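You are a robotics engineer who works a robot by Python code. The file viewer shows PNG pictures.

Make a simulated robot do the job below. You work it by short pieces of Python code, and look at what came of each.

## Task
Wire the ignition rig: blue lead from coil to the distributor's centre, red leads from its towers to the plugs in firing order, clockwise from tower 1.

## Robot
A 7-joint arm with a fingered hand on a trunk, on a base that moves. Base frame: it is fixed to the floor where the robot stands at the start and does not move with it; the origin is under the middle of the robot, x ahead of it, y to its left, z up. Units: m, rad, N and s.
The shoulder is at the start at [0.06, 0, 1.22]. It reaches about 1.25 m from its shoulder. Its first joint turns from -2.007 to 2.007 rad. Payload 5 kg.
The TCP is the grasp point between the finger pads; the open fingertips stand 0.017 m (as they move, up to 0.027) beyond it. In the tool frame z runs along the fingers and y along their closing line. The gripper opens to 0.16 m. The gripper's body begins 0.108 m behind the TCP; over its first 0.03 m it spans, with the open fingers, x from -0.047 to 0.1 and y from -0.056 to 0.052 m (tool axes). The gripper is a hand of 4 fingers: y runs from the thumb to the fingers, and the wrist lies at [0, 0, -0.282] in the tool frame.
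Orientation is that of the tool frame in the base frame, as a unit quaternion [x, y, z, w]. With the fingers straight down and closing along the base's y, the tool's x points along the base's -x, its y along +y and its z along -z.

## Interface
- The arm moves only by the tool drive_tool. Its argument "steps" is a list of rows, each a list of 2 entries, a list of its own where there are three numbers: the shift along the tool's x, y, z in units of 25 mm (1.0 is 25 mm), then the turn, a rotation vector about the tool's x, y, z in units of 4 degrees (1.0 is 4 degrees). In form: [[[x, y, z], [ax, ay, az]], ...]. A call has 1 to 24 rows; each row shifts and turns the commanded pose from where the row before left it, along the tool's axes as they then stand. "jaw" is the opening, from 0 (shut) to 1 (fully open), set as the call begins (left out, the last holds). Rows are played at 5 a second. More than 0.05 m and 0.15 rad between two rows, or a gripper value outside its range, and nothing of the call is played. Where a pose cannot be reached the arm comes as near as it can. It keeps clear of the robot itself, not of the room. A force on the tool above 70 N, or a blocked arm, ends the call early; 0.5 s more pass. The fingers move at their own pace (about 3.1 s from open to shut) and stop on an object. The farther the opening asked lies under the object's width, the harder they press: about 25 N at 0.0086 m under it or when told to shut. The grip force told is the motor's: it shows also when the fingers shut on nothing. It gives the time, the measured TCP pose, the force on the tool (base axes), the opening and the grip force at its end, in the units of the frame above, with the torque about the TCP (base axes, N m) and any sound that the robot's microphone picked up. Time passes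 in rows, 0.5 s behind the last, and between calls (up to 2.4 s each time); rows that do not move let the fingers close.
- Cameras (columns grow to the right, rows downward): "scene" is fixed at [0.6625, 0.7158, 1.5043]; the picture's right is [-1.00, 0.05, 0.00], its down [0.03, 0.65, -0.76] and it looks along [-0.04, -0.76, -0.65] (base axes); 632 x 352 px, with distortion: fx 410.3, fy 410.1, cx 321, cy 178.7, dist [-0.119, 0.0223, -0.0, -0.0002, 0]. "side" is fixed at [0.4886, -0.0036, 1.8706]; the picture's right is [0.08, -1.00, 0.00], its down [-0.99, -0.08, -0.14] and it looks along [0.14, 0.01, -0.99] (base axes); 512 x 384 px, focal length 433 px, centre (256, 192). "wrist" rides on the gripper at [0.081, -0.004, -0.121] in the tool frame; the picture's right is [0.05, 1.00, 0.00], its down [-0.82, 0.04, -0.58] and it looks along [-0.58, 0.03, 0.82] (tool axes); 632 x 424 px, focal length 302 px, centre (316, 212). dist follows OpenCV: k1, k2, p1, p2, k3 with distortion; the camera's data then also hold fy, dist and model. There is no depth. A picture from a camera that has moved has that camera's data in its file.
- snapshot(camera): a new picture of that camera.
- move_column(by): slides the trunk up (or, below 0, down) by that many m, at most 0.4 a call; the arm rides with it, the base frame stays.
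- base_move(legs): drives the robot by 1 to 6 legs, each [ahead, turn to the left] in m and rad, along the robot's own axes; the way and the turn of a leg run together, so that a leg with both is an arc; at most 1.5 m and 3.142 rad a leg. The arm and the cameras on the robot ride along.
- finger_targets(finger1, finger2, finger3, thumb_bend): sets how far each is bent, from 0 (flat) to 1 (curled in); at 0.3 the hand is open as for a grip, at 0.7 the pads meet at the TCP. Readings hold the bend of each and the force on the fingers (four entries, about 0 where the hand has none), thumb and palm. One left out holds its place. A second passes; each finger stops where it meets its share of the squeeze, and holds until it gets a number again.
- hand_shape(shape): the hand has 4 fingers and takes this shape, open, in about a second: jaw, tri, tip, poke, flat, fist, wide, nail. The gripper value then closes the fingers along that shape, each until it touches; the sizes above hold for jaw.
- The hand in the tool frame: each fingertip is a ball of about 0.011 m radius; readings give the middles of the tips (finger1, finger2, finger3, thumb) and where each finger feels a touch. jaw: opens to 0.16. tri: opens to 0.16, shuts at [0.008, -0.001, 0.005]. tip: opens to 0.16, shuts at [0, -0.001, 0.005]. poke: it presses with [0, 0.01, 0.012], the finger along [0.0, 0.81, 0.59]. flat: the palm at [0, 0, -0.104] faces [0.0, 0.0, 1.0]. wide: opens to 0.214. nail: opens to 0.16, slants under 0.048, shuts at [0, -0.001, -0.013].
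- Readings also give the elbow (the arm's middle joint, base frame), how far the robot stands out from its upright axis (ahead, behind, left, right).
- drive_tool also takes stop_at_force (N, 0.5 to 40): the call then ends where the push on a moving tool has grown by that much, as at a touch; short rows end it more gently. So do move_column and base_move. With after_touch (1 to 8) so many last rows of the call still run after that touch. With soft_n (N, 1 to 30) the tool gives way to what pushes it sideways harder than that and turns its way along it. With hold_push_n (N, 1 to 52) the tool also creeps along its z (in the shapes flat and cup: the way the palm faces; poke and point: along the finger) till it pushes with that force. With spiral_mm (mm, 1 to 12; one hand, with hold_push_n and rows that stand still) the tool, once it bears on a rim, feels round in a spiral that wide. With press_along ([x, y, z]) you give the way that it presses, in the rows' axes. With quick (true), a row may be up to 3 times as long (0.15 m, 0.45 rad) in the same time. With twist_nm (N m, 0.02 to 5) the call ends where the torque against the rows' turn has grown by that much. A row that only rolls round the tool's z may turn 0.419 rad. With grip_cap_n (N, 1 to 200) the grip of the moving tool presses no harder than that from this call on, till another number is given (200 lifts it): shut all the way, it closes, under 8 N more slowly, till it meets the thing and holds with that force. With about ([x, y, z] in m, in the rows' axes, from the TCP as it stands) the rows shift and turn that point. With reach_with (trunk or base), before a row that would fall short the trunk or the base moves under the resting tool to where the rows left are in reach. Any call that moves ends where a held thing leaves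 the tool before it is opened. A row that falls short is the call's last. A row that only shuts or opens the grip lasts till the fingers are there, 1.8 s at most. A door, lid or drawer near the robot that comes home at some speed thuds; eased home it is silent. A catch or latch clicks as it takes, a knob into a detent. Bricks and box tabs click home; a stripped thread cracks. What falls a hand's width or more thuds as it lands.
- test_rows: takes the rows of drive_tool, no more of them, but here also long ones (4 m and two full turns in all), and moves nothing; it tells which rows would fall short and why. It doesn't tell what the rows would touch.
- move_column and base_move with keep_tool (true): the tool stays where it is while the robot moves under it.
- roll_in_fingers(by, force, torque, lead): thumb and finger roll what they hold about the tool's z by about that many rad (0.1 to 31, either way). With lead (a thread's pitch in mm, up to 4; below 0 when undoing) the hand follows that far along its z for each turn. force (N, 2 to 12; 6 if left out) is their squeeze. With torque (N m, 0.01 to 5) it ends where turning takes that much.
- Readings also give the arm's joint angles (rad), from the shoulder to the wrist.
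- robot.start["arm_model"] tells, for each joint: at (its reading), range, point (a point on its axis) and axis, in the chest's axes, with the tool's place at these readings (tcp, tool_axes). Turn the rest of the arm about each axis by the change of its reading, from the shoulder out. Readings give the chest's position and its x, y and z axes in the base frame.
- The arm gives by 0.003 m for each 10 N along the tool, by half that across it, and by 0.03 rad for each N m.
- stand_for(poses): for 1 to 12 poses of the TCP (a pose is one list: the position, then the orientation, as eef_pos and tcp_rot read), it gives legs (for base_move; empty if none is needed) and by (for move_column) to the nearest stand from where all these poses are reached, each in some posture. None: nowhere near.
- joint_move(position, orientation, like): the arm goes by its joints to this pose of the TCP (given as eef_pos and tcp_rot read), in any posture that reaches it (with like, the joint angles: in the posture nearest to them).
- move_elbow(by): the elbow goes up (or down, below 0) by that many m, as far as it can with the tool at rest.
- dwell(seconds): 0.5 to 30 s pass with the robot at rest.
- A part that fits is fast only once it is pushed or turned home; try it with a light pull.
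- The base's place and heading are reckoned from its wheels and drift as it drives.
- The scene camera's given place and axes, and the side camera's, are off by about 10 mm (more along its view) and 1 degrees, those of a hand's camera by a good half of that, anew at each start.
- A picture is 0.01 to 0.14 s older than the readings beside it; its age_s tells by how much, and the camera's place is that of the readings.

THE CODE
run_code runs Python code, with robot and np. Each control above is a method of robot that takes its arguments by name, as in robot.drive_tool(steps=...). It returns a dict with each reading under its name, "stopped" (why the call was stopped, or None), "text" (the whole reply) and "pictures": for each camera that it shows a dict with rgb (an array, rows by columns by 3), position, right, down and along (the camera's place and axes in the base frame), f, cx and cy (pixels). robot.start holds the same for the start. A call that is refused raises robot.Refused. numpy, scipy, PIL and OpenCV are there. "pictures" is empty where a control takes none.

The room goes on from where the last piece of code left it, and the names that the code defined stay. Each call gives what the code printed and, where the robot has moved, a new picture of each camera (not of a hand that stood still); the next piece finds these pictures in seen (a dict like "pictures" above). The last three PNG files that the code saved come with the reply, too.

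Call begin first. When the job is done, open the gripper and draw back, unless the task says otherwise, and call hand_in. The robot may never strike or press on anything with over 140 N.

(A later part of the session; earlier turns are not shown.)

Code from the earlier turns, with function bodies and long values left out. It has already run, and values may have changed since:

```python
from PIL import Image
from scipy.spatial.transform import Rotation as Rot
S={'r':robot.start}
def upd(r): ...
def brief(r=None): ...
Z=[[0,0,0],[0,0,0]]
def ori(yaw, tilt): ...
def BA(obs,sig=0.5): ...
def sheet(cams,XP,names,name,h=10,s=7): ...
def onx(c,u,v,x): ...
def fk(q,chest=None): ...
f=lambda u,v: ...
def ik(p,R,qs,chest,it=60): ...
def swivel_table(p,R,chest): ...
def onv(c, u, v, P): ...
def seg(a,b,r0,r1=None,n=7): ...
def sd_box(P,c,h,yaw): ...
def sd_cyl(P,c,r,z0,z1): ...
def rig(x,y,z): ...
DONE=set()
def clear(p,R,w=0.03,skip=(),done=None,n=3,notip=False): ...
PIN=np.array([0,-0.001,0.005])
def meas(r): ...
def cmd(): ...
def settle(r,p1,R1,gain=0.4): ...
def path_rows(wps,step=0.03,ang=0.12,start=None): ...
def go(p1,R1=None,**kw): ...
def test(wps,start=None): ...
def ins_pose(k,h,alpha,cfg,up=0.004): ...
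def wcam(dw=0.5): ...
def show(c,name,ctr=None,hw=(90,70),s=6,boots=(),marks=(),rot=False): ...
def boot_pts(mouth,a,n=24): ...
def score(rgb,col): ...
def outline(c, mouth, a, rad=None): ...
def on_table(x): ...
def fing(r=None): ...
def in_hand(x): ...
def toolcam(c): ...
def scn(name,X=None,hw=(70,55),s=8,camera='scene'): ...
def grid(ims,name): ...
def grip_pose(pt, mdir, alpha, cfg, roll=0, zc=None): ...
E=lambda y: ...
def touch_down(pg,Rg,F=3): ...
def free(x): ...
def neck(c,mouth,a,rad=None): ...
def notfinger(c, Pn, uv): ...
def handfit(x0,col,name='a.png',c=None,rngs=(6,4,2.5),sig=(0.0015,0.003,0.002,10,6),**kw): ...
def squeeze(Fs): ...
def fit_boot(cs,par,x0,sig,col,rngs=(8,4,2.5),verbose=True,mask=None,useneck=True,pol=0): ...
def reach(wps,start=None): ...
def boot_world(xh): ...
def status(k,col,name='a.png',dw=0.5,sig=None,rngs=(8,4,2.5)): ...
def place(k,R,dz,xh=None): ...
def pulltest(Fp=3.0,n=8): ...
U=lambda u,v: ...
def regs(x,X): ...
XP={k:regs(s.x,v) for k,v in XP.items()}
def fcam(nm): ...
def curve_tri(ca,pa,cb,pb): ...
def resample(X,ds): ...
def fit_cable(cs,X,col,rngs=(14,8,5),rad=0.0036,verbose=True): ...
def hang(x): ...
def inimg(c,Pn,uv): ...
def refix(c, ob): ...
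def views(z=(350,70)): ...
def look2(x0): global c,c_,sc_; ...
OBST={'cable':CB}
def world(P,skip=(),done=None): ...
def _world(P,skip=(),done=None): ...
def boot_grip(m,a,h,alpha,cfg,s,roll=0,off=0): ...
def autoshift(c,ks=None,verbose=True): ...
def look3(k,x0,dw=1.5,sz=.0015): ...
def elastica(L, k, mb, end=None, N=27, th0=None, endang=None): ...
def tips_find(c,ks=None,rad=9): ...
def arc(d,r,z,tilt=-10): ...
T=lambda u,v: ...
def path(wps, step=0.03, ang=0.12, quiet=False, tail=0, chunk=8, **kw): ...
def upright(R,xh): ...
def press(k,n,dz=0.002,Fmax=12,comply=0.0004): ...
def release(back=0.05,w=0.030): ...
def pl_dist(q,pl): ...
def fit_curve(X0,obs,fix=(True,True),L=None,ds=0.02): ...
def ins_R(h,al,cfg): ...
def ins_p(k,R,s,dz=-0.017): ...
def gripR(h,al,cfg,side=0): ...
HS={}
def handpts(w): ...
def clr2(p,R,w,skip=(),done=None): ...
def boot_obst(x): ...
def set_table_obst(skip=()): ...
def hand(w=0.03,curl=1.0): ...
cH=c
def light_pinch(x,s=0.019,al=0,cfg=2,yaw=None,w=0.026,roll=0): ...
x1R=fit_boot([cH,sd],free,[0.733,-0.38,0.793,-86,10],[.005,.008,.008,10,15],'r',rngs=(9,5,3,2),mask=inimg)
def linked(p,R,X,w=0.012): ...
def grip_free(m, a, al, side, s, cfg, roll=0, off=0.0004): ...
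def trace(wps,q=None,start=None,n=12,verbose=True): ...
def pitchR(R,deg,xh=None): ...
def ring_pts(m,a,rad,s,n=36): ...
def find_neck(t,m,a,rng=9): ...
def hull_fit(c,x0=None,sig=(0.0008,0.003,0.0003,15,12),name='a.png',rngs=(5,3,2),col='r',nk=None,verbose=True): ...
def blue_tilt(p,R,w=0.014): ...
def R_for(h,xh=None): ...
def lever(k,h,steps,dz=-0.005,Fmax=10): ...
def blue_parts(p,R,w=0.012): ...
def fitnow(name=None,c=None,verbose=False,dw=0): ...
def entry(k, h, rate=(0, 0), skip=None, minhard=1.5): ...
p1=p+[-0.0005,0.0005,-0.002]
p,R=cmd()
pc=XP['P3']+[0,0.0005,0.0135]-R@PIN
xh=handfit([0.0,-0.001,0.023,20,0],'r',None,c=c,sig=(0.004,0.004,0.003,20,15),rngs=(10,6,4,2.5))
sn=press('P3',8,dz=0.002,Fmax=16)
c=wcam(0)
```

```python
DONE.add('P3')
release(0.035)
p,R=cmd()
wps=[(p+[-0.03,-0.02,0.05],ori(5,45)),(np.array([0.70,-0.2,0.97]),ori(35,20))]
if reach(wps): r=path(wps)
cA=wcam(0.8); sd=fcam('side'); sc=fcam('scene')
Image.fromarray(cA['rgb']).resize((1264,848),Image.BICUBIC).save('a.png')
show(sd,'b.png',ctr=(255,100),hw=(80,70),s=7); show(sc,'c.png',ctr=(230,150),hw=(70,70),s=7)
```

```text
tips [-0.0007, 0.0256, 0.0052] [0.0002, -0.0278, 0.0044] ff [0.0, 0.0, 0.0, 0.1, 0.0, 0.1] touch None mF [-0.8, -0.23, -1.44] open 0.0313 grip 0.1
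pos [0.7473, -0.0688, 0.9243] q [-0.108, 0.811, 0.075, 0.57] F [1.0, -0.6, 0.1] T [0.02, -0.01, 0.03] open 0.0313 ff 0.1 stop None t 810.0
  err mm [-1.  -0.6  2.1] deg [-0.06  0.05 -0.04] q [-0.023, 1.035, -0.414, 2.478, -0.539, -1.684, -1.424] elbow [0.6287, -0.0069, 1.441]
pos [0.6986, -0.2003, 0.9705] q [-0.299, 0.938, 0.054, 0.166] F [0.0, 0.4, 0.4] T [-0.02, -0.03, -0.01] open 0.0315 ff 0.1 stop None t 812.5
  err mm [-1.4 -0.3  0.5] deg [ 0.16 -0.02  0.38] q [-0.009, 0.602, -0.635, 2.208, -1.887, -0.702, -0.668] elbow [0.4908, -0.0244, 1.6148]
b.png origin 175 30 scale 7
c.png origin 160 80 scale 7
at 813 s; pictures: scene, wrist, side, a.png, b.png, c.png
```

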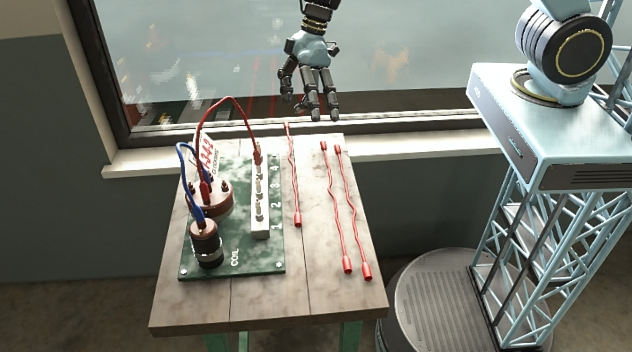

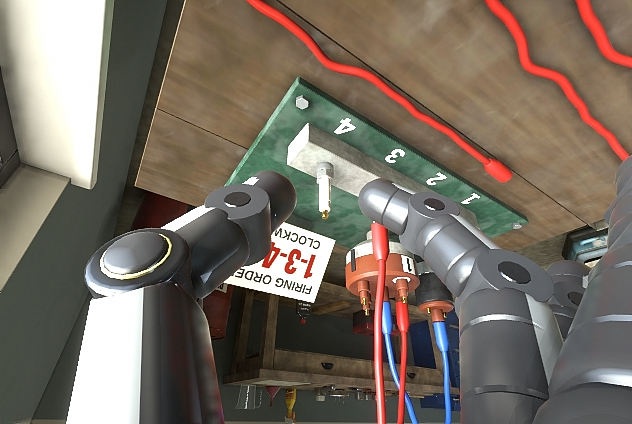

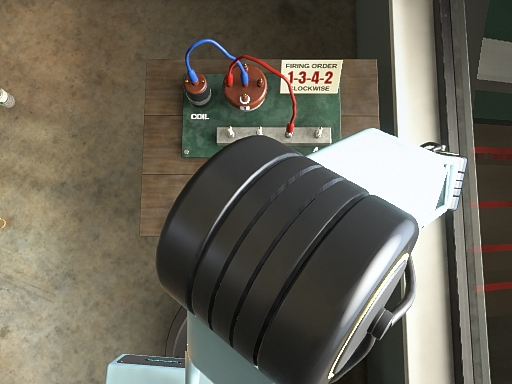

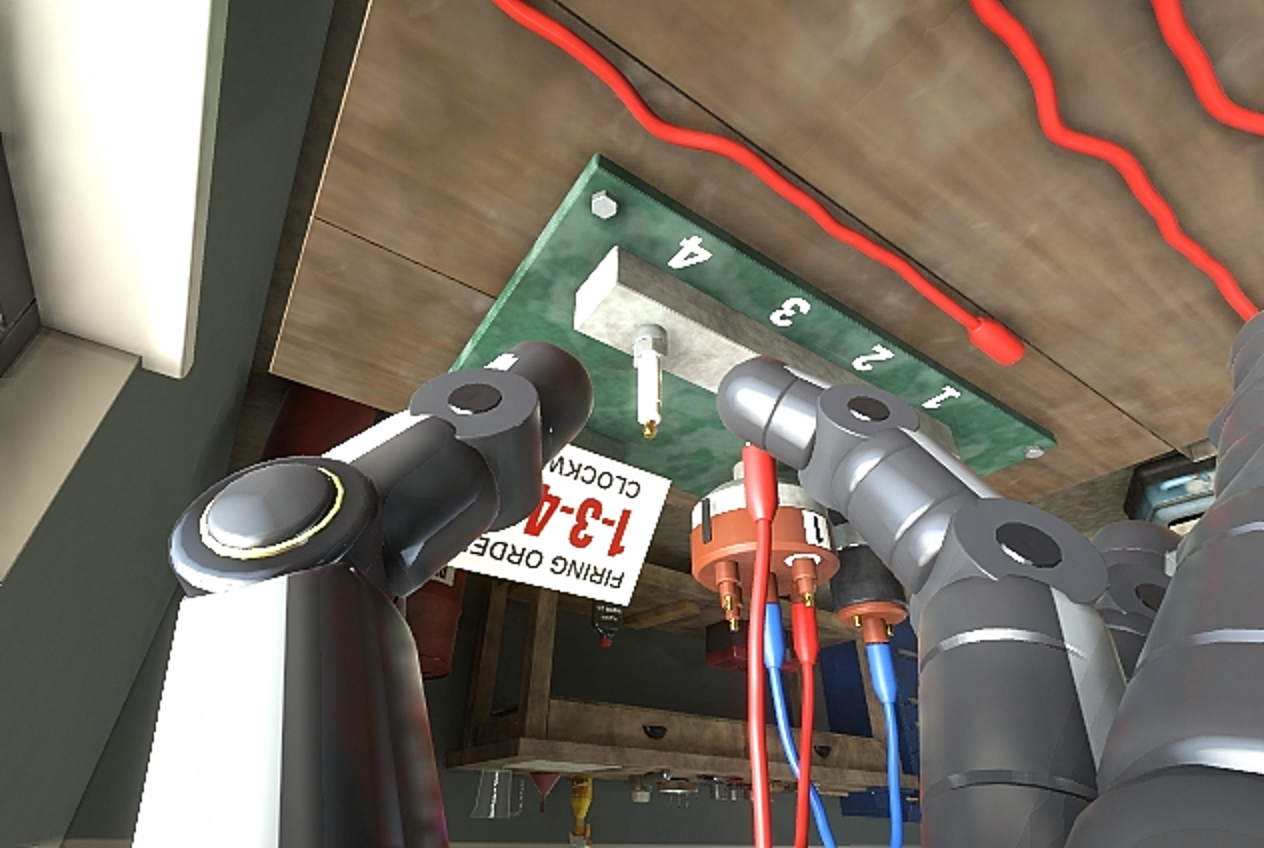

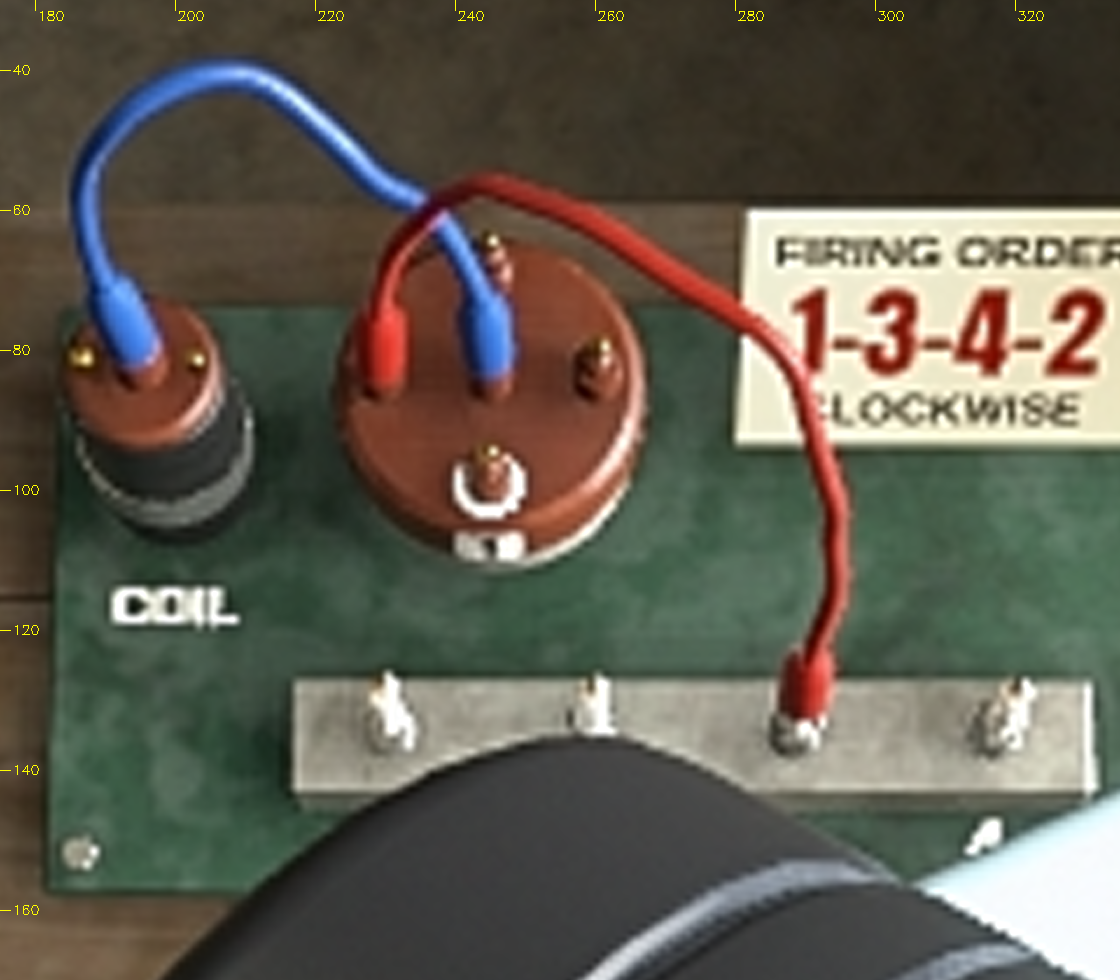

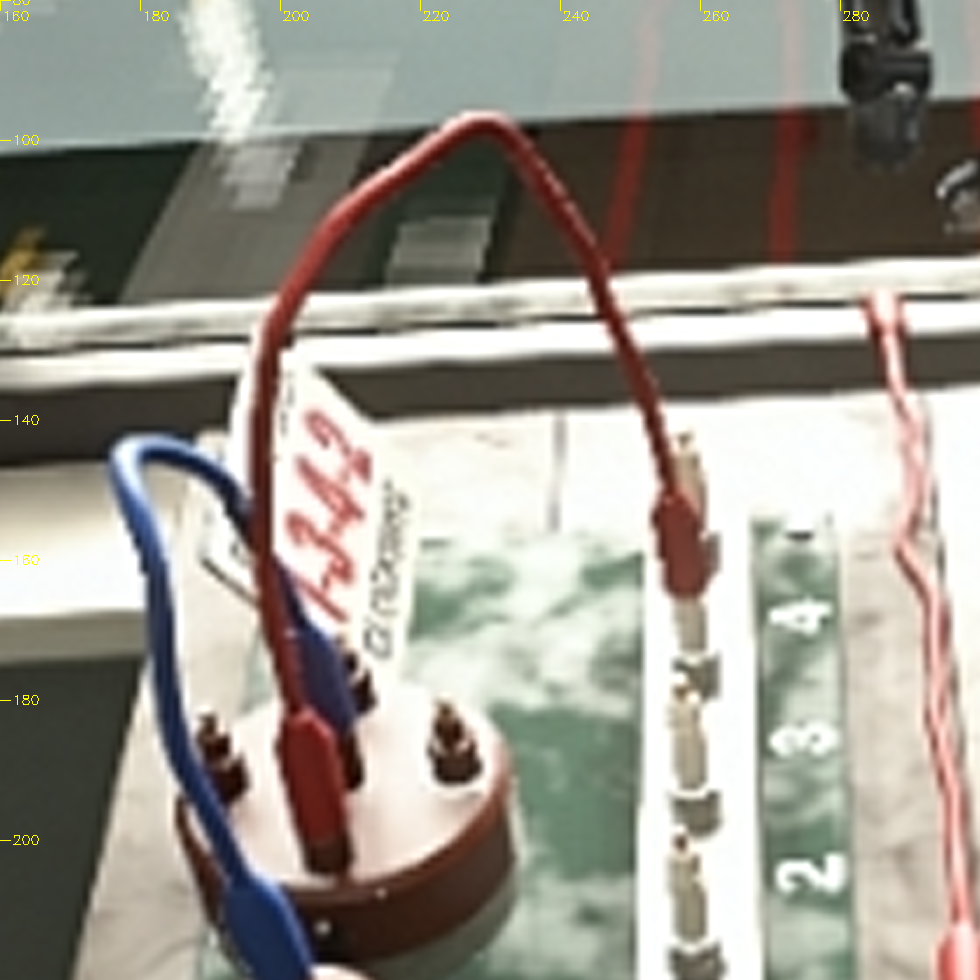

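```python
ps=[(202,180),(199,165),(197.5,150),(198,130),(202,120),(208,111),(218,104),(227,97.5),(232,98),(238,106),(245,117),(250,132),(255.5,148)]
pb=[(230,73),(232,66),(237,60),(244,56),(255,59.5),(268,68),(283,76),(289,84),(292,95),(294.5,104),(294.5,115),(292,122)]
pw=[(382,265),(380,320),(379,370),(381,420),(404,335),(403,370),(400,420)]
X0=[XP['TL']+[0,0,.023],(.878,.08,1.02),(.86,.04,1.07),(.83,-.01,1.08),(.80,-.05,1.02),XP['P3']+[0,0,.023]]
XR2=fit_curve(X0,[(sc,ps),(sd,pb),(cA,pw)],ds=0.02); print(XR2.round(3)[::2]); OBST['r2']=resample(XR2,0.004)
OBST.pop('r1'); S['curl']=1.0; HS.clear()
for al in (20,30,40):
    for h in (5,15,25,35):
        R=gripR(h,al,1,0); p=ins_p('T1',R,0.024); print(al,h,clr2(p,R,0.024,('T1',)),clr2(p+[0,0,.025],R,0.012,('T1',))[1])
m,a=free(x1R); p,R=cmd(); Ri=gripR(20,30,1,0)
for ro in (-90,-60,-40,-20,0,20,40,60,90):
    pg,Rg=grip_free(m,a,32,0,0.024,1,ro); ph=pg-Rg[:,2]*0.04
    q,e=trace([(ph+[0,0,.08],Rg),(pg,Rg)],verbose=False); q2,e2=trace([(pg+[0,0,.1],Rg),(np.array([.70,-.25,.96]),Ri),(np.array([.70,.05,.96]),Ri),(ins_p('T1',Ri,.024),Ri)],q=q,start=(pg,Rg),verbose=False)
    print(ro,'z',Rg[:,2].round(2),'y',Rg[:,1].round(2),clr2(pg,Rg,0.03)[0],q.round(1),round(e*1000),q2.round(1),round(e2*1000))
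```

```text
len 0.399 [np.float64(0.6), np.float64(1.2), np.float64(1.6)]
[[ 0.88   0.089  0.953]
 [ 0.883  0.077  0.995]
 [ 0.882  0.061  1.037]
 [ 0.871  0.041  1.074]
 [ 0.846  0.01   1.09 ]
 [ 0.827 -0.029  1.087]
 [ 0.813 -0.05   1.053]
 [ 0.801 -0.059  1.011]
 [ 0.794 -0.063  0.967]
 [ 0.785 -0.059  0.923]]
20 5 ((11.3, 'f1', 'coilb'), (20.1, 'f3', 'blue')) (21.8, 'ftip', 'r2')
20 15 ((17.6, 'ttip', 'TR'), (26.7, 'thumb', 'r2')) (19.3, 'ttip', 'blue')
20 25 ((12.7, 'ttip', 'C'), (18.8, 'thumb', 'r2')) (15.4, 'ttip', 'blue')
20 35 ((2.7, 'palm', 'P3'), (5.0, 'palm', 'r2')) (6.8, 'thumb', 'r2')
30 5 ((10.2, 'f3', 'coil'), (16.3, 'f3', 'blue')) (21.5, 'f3', 'blue')
30 15 ((16.7, 'ttip', 'TR'), (28.0, 'thumb', 'r2')) (19.2, 'ttip', 'blue')
30 25 ((12.7, 'ttip', 'C'), (20.3, 'thumb', 'r2')) (15.2, 'ttip', 'blue')
30 35 ((7.7, 'ttip', 'C'), (4.9, 'palm', 'r2')) (4.6, 'palm', 'r2')
40 5 ((6.0, 'f3', 'coil'), (12.6, 'f3', 'blue')) (17.0, 'f3', 'blue')
40 15 ((16.3, 'ttip', 'TR'), (27.0, 'f3', 'blue')) (19.6, 'ttip', 'blue')
40 25 ((13.0, 'ttip', 'C'), (19.8, 'palm', 'r2')) (13.8, 'palm', 'r2')
40 35 ((8.1, 'ttip', 'C'), (4.3, 'palm', 'r2')) (2.5, 'palm', 'r2')
-90 z [-0.8 -0.6 -0.1] y [ 0.02 -0.18  0.98] (-62.3, 'wrist', 'table') [-0.2  1.9 -1.3  0.9 -2.9 -1.7 -1.2] 0 [ 0.4  0.8  0.3  2.3 -0.4 -0.9 -1.8] 65
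-60 z [-0.69 -0.51 -0.51] y [-0.48 -0.2   0.85] (-26.9, 'wrist', 'sign') [-0.2  1.6 -1.   1.3 -2.9 -1.3 -1. ] 0 [ 0.6  0.9  0.5  2.3 -0.3 -0.9 -2. ] 66
-40 z [-0.5  -0.45 -0.73] y [-0.75 -0.19  0.63] (11.0, 'thumb', 'table') [-0.2  1.4 -0.9  1.5 -2.8 -0.9 -0.9] 0 [ 0.4  0.8  0.3  2.3 -0.4 -0.9 -1.8] 65
-20 z [-0.25 -0.4  -0.88] y [-0.93 -0.15  0.34] (23.7, 'thumb', 'table') [-0.2  1.2 -0.8  1.7 -2.6 -0.6 -0.9] 0 [ 0.3  0.8  0.3  2.3 -0.4 -1.  -1.8] 65
0 z [ 0.03 -0.37 -0.93] y [-1.   -0.09  0.  ] (15.1, 'f3', 'table') [ 0.   1.  -0.5  1.9 -2.3 -0.1 -1.2] 0 [ 0.4  0.8  0.3  2.3 -0.4 -0.9 -1.8] 65
20 z [ 0.32 -0.35 -0.88] y [-0.94 -0.03 -0.34] (-0.6, 'f3', 'table') [-0.1  1.1 -0.8  2.1 -0.7 -0.5 -2.5] 0 [ 0.2  0.8  0.2  2.3 -0.4 -1.  -1.7] 64
40 z [ 0.58 -0.35 -0.73] y [-0.77  0.04 -0.63] (-11.1, 'f3', 'table') [-0.1  1.3 -0.8  2.2 -0.4 -1.  -2.5] 0 [ 0.   0.8 -0.   2.3 -0.4 -1.1 -1.5] 63
60 z [ 0.77 -0.37 -0.51] y [-0.51  0.11 -0.85] (-20.2, 'f3', 'table') [-0.1  1.4 -0.7  2.2 -0.1 -1.4 -2.5] 0 [-0.1  0.8 -0.1  2.3 -0.4 -1.1 -1.5] 62
90 z [ 0.89 -0.44 -0.1 ] y [-0.02  0.18 -0.98] (-39.9, 'wrist', 'table') [ 0.1  1.6 -0.5  2.1  0.3 -1.8 -2.4] 0 [-0.2  0.8 -0.3  2.3 -0.5 -1.1 -1.3] 62
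at 813 s; pictures: none, as the robot has not moved
```

```python
p,R=cmd(); r=upd(robot.move_column(by=0.12,keep_tool=True)); brief(); print(r['joint angles'],r['chest position'])
r=go(p,R,tail=2)
pg,Rg=grip_free(m,a,34,0,0.024,1,-12); ph=pg-Rg[:,2]*0.04
wps=[(np.array([0.72,-0.30,0.93]),Rg),(ph,Rg)]
Ri=gripR(20,34,1,0)
trace(wps+[(pg,Rg),(pg+[0,0,.05],Rg),(np.array([.68,-.33,.88]),gripR(10,34,1,0)),(np.array([.68,-.1,.94]),Ri),(np.array([.70,.06,.96]),Ri),(ins_p('T1',Ri,.024),Ri)])
if reach(wps+[(pg,Rg)]): r=path(wps)
c5=wcam(0.8)
x1R=fit_boot([cH,c5],free,x1R,[.004,.005,.006,8,10],'r',rngs=(9,5,3,2),mask=inimg); m,a=free(x1R); print(m,a)
show(c5,'a.png',ctr=(326,150),hw=(110,90),s=5,boots=[(m,a)])
```

```text
pos [0.6988, -0.2004, 0.97] q [-0.298, 0.938, 0.054, 0.166] F [-0.9, -0.2, 0.5] T [0.01, 0.0, 0.03] open 0.0315 ff 0.0 stop None t 815.7
[0.096, 0.829, -0.499, 2.182, -1.55, -0.661, -0.986] [0.1201, 0.0005, 1.3396]
pos [0.6987, -0.2002, 0.9704] q [-0.298, 0.938, 0.054, 0.166] F [0.0, 0.7, 0.3] T [0.03, 0.0, -0.01] open 0.0315 ff 0.0 stop None t 816.3
  err mm [-0.7 -0.1  0.2] deg [ 0.11 -0.01  0.12] q [0.094, 0.829, -0.501, 2.183, -1.55, -0.66, -0.984] elbow [0.571, -0.0596, 1.6528]
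   [ 0.72 -0.3   0.93] q [-0.34  1.17 -0.83  1.91 -2.37 -0.44 -1.02] elbow [0.64 0.13 1.51] err 0.0
   [ 0.73 -0.34  0.83] q [-0.2   1.34 -0.73  1.74 -2.33 -0.38 -1.02] elbow [0.67 0.07 1.42] err 0.1
   [ 0.73 -0.36  0.79] q [-0.15  1.4  -0.7   1.7  -2.31 -0.34 -1.03] elbow [0.68 0.05 1.39] err 0.1
   [ 0.73 -0.36  0.84] q [-0.17  1.32 -0.74  1.76 -2.34 -0.38 -1.05] elbow [0.67 0.06 1.43] err 0.1
   [ 0.68 -0.33  0.88] q [ 1.27  1.21  0.32  2.11 -1.08 -0.75 -1.91] elbow [ 0.34 -0.45  1.48] err 0.1
   [ 0.68 -0.1   0.94] q [ 1.01  1.14  0.39  2.44 -0.72 -0.92 -2.23] elbow [ 0.44 -0.39  1.51] err 0.1
   [0.7  0.06 0.96] q [ 0.7   1.21  0.54  2.53 -0.3  -1.17 -2.37] elbow [ 0.56 -0.29  1.48] err 0.1
   [0.84 0.05 0.94] q [ 0.66  1.2   0.6   2.22 -0.25 -0.88 -2.3 ] elbow [ 0.57 -0.27  1.49] err 0.2
pos [0.7318, -0.3431, 0.8238] q [0.745, -0.628, 0.084, 0.209] F [-0.1, -0.6, 0.5] T [-0.03, -0.01, 0.02] open 0.0315 ff 0.0 stop None t 821.5
  err mm [-1.3  0.8 -1.6] deg [ 0.09  0.09 -0.3 ] q [-0.204, 1.351, -0.74, 1.744, -2.313, -0.387, -1.026] elbow [0.6703, 0.0728, 1.4172]
fit [  0.729   -0.3813   0.7886 -84.9149  14.0481] n [30, 32] [11, 10] med px 0.27
[ 0.729  -0.3813  0.7886] [ 0.086  -0.9663 -0.2427]
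a.png origin 216 60 scale 5
at 822 s; pictures: scene, wrist, side, a.png
```

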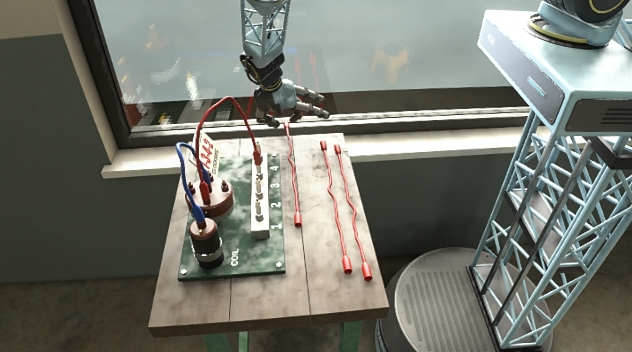

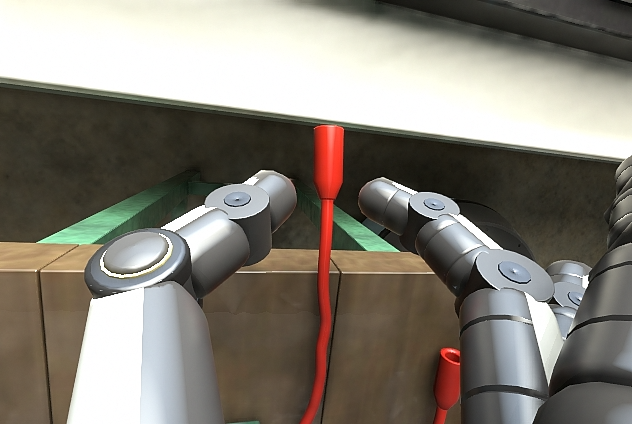

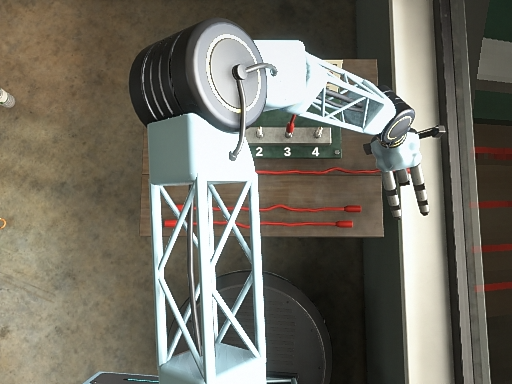

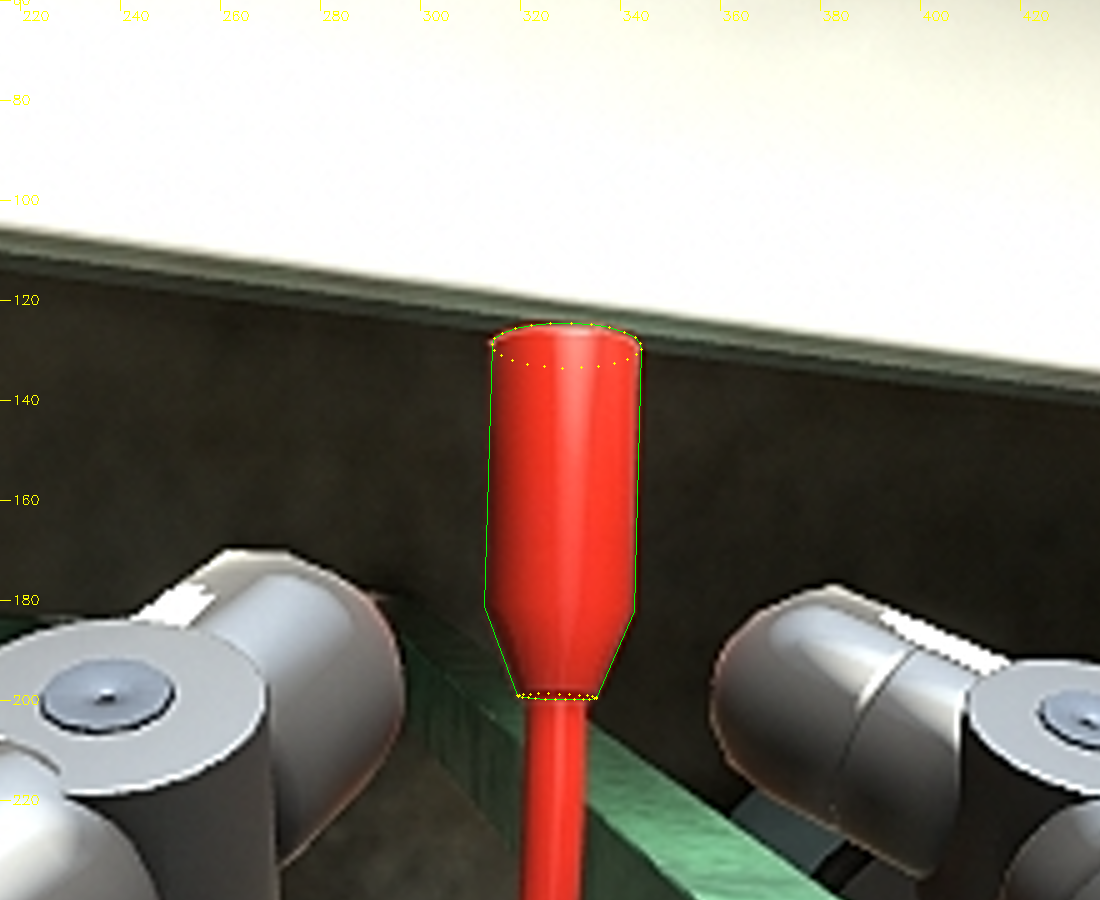

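```python
def grab(m,a,al,side,s,cfg,ro,Fs=(8,14,20)):
    pg,Rg=grip_free(m,a,al,side,s,cfg,ro); print(clr2(pg,Rg,0.03)); S['cfg']=cfg
    r=go(pg,Rg,step=0.005,stop_at_force=3,tail=1,quiet=True)
    if r['stopped']: return False
    r=upd(robot.drive_tool(steps=[Z]*8,jaw=0,grip_cap_n=3)); fing()
    S['xh']=np.array([0.0004,0,s,al,side]); gap=r['fingertips'][1][1]-r['fingertips'][3][1]; print('gap',round(gap*1000,1))
    if gap<0.034: return False
    squeeze(Fs); fitnow('a.png'); return True
SIGH=(0.0005,0.003,0.001,12,8)
ok=grab(m,a,34,0,0.024,1,-12)
if ok:
    p,R=cmd(); R1=R_for(10)
    mid=Rot.concatenate([Rot.from_matrix(R),Rot.from_matrix(R1)]).mean().as_matrix()
    wps=[(p+[0,0.005,0.04],R),(np.array([0.70,-0.30,0.87]),mid),(np.array([0.68,-0.25,0.885]),R1)]
    for w_ in wps: print(clr2(w_[0],w_[1],0.012))
    if reach(wps): r=path(wps,step=0.012,ang=0.08,chunk=4)
    fitnow('a.png',dw=0.5); Image.fromarray(S['c']['rgb']).resize((1264,848),Image.BICUBIC).save('b.png'); scn('c.png',hw=(90,70),s=6)
```

```text
((26.1, 'f3', 'table'), (99, '', ''))
  tips [0.0008, 0.0167, 0.0059] [0.0, -0.0184, 0.0036] ff [0.0, 2.8, 0.1, 0.0, 2.9, 0.0] touch [None, [0.0012, 0.0085, 0.0051], None, [-0.0011, -0.008, 0.0064]] mF [0.06, 0.14, 0.01] open 0.0131 grip 3.3
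gap 35.1
  tips [-0.0002, 0.0163, 0.0054] [-0.0001, -0.0175, 0.0038] ff [0.0, 17.1, 0.1, 0.0, 17.1, 0.0] touch [None, [0.0013, 0.0078, 0.0056], None, [-0.0015, -0.0077, 0.0057]] mF [0.18, -0.35, -0.16] open 0.0122 grip 20.0
a.png origin 236 130 scale 6
t 829.8 xh [-0.0008  0.0009  0.0231 35.7368  0.29  ]
((44.8, 'f3', 'table'), (99, '', ''))
((30.1, 'f1', 'table'), (99, '', ''))
((45.8, 'f1', 'table'), (99, '', ''))
pos [0.6795, -0.2512, 0.8835] q [-0.079, 0.887, 0.037, 0.453] F [1.3, -1.9, 1.2] T [-0.08, -0.09, -0.07] open 0.0123 ff 20.4 stop None t 840.2
  err mm [-0.5 -1.2 -1.5] deg [-0.08  0.17  0.  ] q [0.951, 1.155, 0.131, 2.246, -0.862, -0.991, -1.918] elbow [0.4566, -0.383, 1.5031]
  WARNING stands out [0.588, 0.31, 0.35, 0.475]
a.png origin 236 130 scale 6
t 840.8 xh [-0.0011 -0.0001  0.0229 28.3387 -4.0203]
at 843 s; pictures: scene, wrist, side, a.png, b.png, c.png
```

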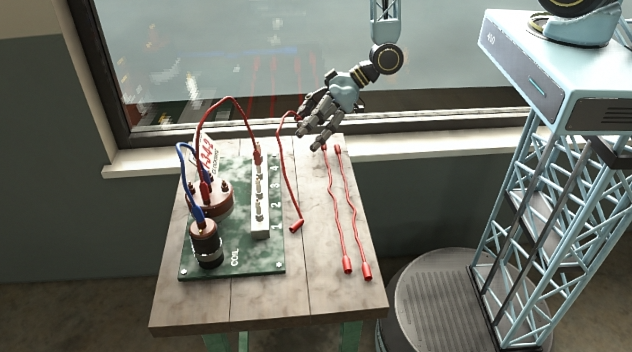

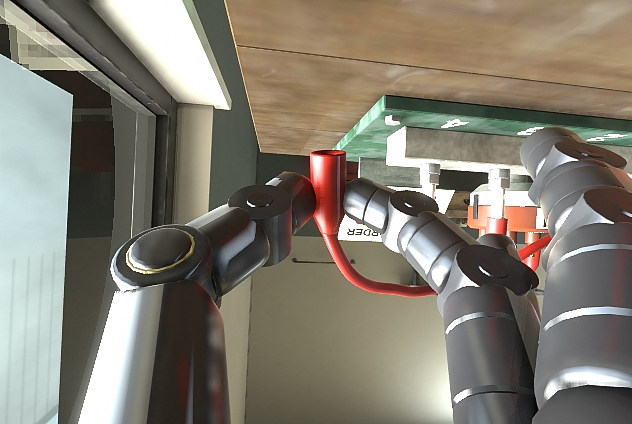

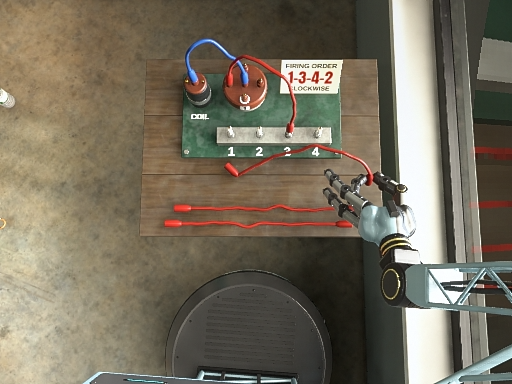

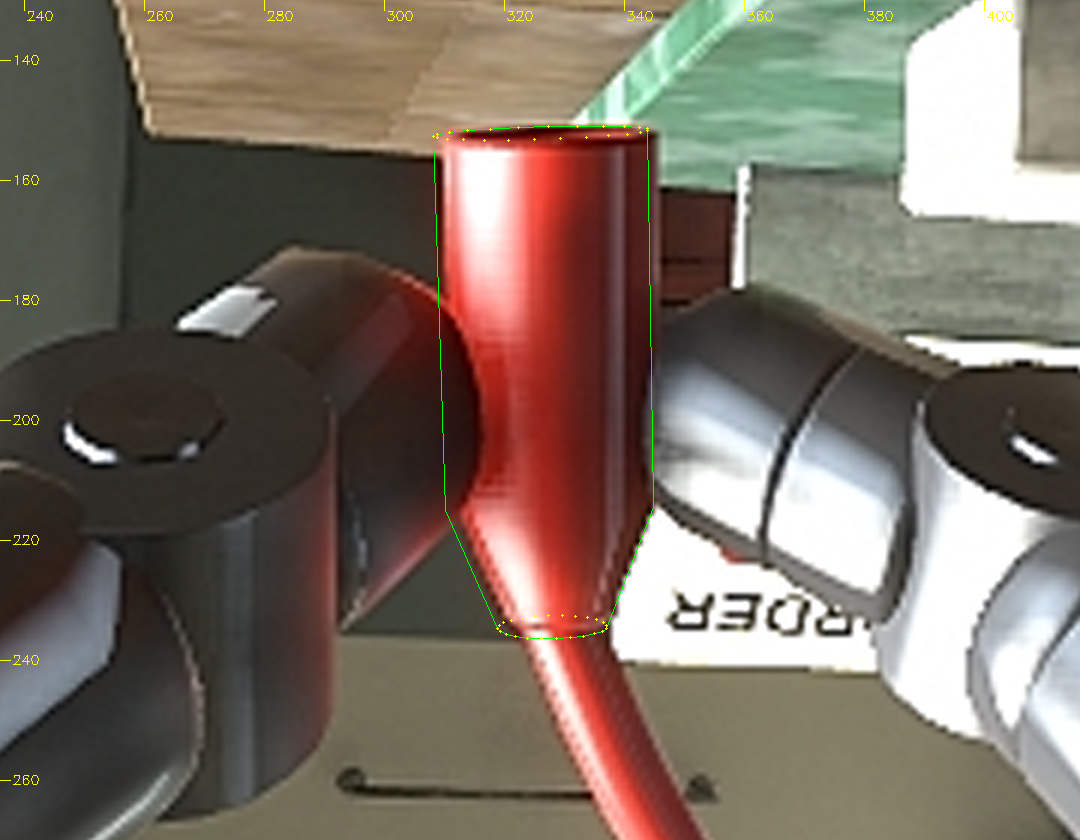

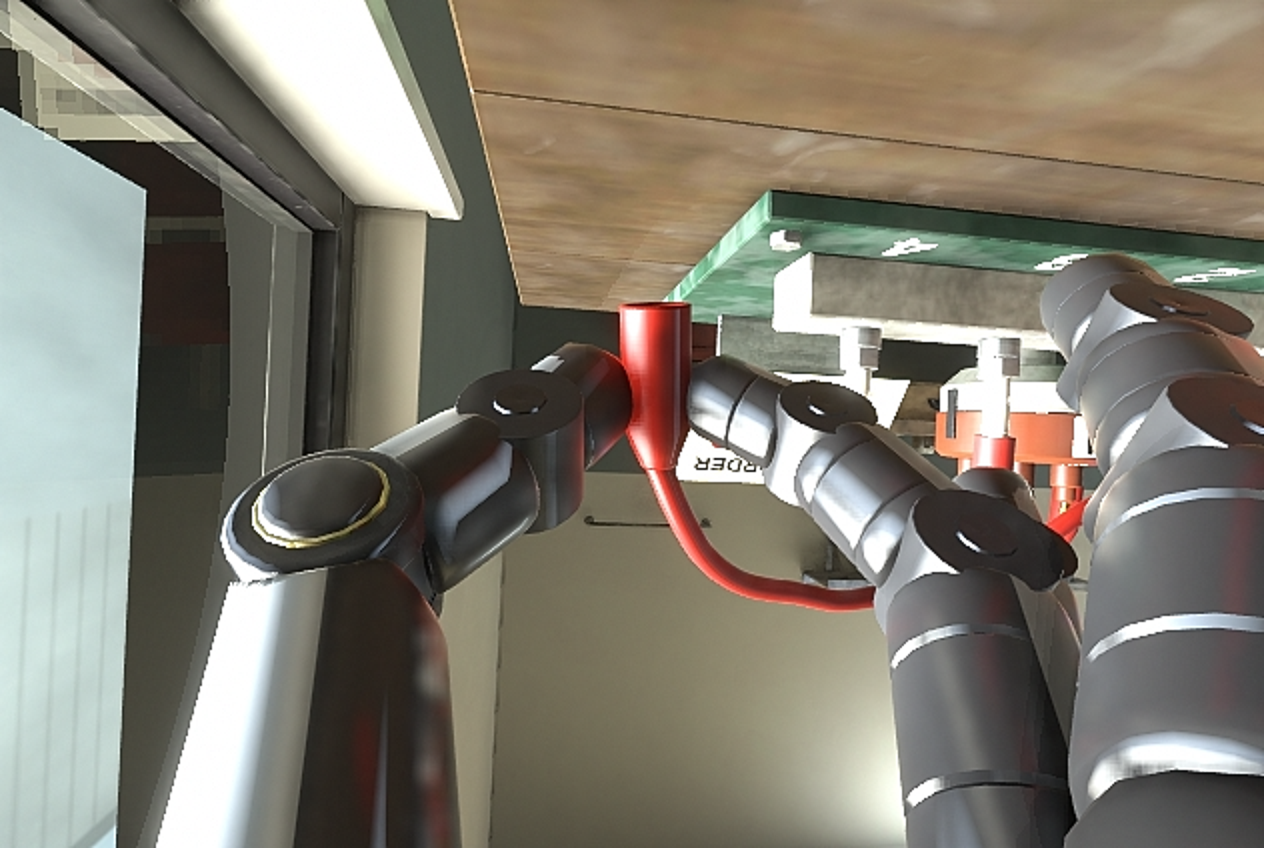

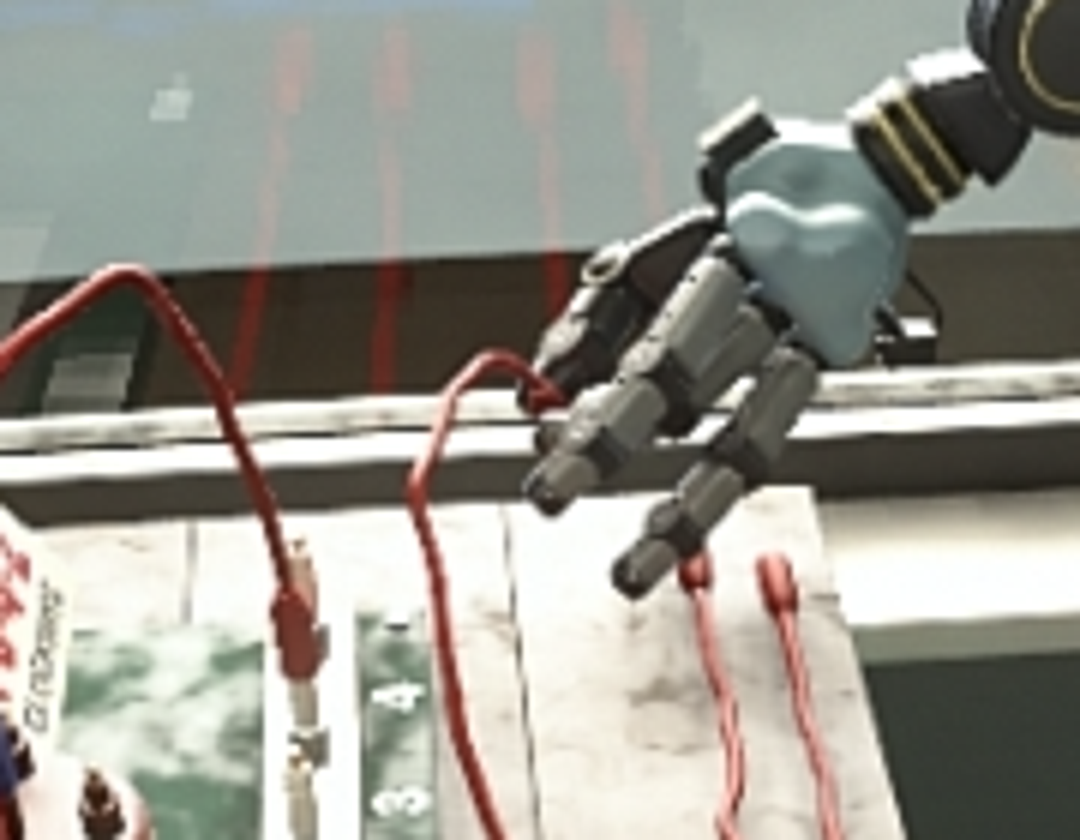

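```python
p,R=cmd()
def plan1(al):
    xt=np.array([0.0004,0,0.023,al,-3]); Ri=R_for(20,xt)
    return [(np.array([0.68,-0.20,1.0]),ori(30,55)),(np.array([0.70,-0.10,1.11]),ori(50,52)),(np.array([0.72,0.14,1.11]),ori(50,52)),(np.array([0.74,0.12,1.02]),ori(35,60)),(np.array([0.78,0.04,0.975]),Ri),(place('T1',Ri,0.010,xt),Ri)]
wps=plan1(20)
for w_ in wps: print(clr2(w_[0],w_[1],0.012,('T1',)))
trace(wps); print(reach(wps)); print(S['r']['chest position'])
```

```text
((99, '', ''), (99, '', ''))
((99, '', ''), (99, '', ''))
((99, '', ''), (99, '', ''))
((99, '', ''), (99, '', ''))
((47.7, 'thumb', 'P3'), (31.0, 'thumb', 'r2'))
((16.2, 'ttip', 'C'), (18.1, 'ttip', 'blue'))
   [ 0.68 -0.2   1.  ] q [ 0.97  0.89  0.16  2.3  -1.33 -0.85 -1.66] elbow [ 0.42 -0.34  1.62] err 0.0
   [ 0.7  -0.1   1.11] q [ 0.82  0.63  0.23  2.31 -1.73 -0.79 -1.27] elbow [ 0.41 -0.23  1.72] err 0.0
   [0.72 0.14 1.11] q [ 0.46  0.62  0.42  2.46 -0.95 -0.65 -1.64] elbow [ 0.48 -0.13  1.72] err 0.0
   [0.74 0.12 1.02] q [ 0.37  0.93  0.31  2.46 -0.58 -1.07 -1.95] elbow [ 0.58 -0.14  1.61] err 0.0
   [0.78 0.04 0.98] q [ 0.48  1.16  0.29  2.36 -0.56 -1.36 -1.95] elbow [ 0.61 -0.21  1.5 ] err 0.2
   [0.84 0.05 0.96] q [ 0.44  1.16  0.32  2.23 -0.52 -1.25 -1.9 ] elbow [ 0.61 -0.19  1.5 ] err 0.2
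True
[0.1198, 0.001, 1.3402]
at 846 s; pictures: scene, wrist, side
```

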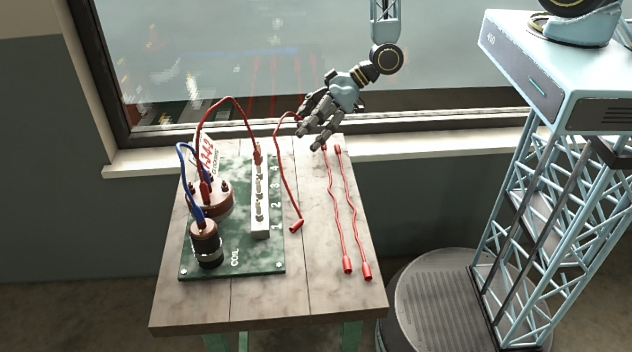

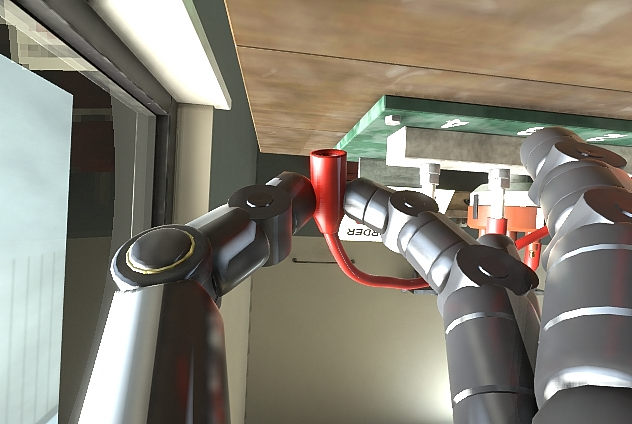

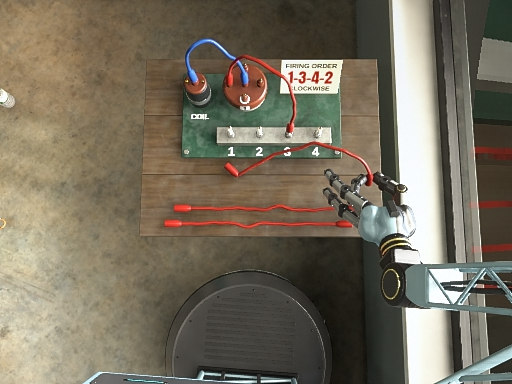

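```python
r=path(wps[:2],step=0.025,ang=0.1,chunk=6)
ims=[scn(None,X=cmd()[0]-[0,0,0.12],hw=(70,90),s=4)]
r=path(wps[2:3],step=0.025,ang=0.1)
ims.append(scn(None,X=cmd()[0]-[0,0,0.12],hw=(70,90),s=4)); Image.fromarray(np.hstack(ims)).save('c.png')
fitnow('a.png'); Image.fromarray(S['c']['rgb']).resize((1264,848),Image.BICUBIC).save('b.png')
```

```text
pos [0.6997, -0.0995, 1.1103] q [-0.38, 0.814, 0.187, 0.398] F [-1.2, 0.2, 0.0] T [-0.04, 0.03, -0.03] open 0.0123 ff 20.1 stop None t 852.6
  err mm [-0.3  0.5  0.3] deg [ 0.2  -0.02  0.1 ] q [0.82, 0.627, 0.223, 2.311, -1.724, -0.791, -1.274] elbow [0.4093, -0.2323, 1.7182]
pos [0.7201, 0.1403, 1.1107] q [-0.379, 0.815, 0.185, 0.398] F [-0.4, -0.3, 0.5] T [-0.07, 0.01, 0.03] open 0.0126 ff 19.9 stop None t 855.2
  err mm [0.1 0.3 0.7] deg [ 0.04 -0.04 -0.12] q [0.45, 0.614, 0.412, 2.463, -0.948, -0.656, -1.634] elbow [0.4758, -0.1228, 1.727]
a.png origin 236 130 scale 6
t 855.2 xh [-0.0012  0.0006  0.0247 -8.2664 -1.7089]
at 856 s; pictures: scene, wrist, side, c.png, a.png, b.png
```

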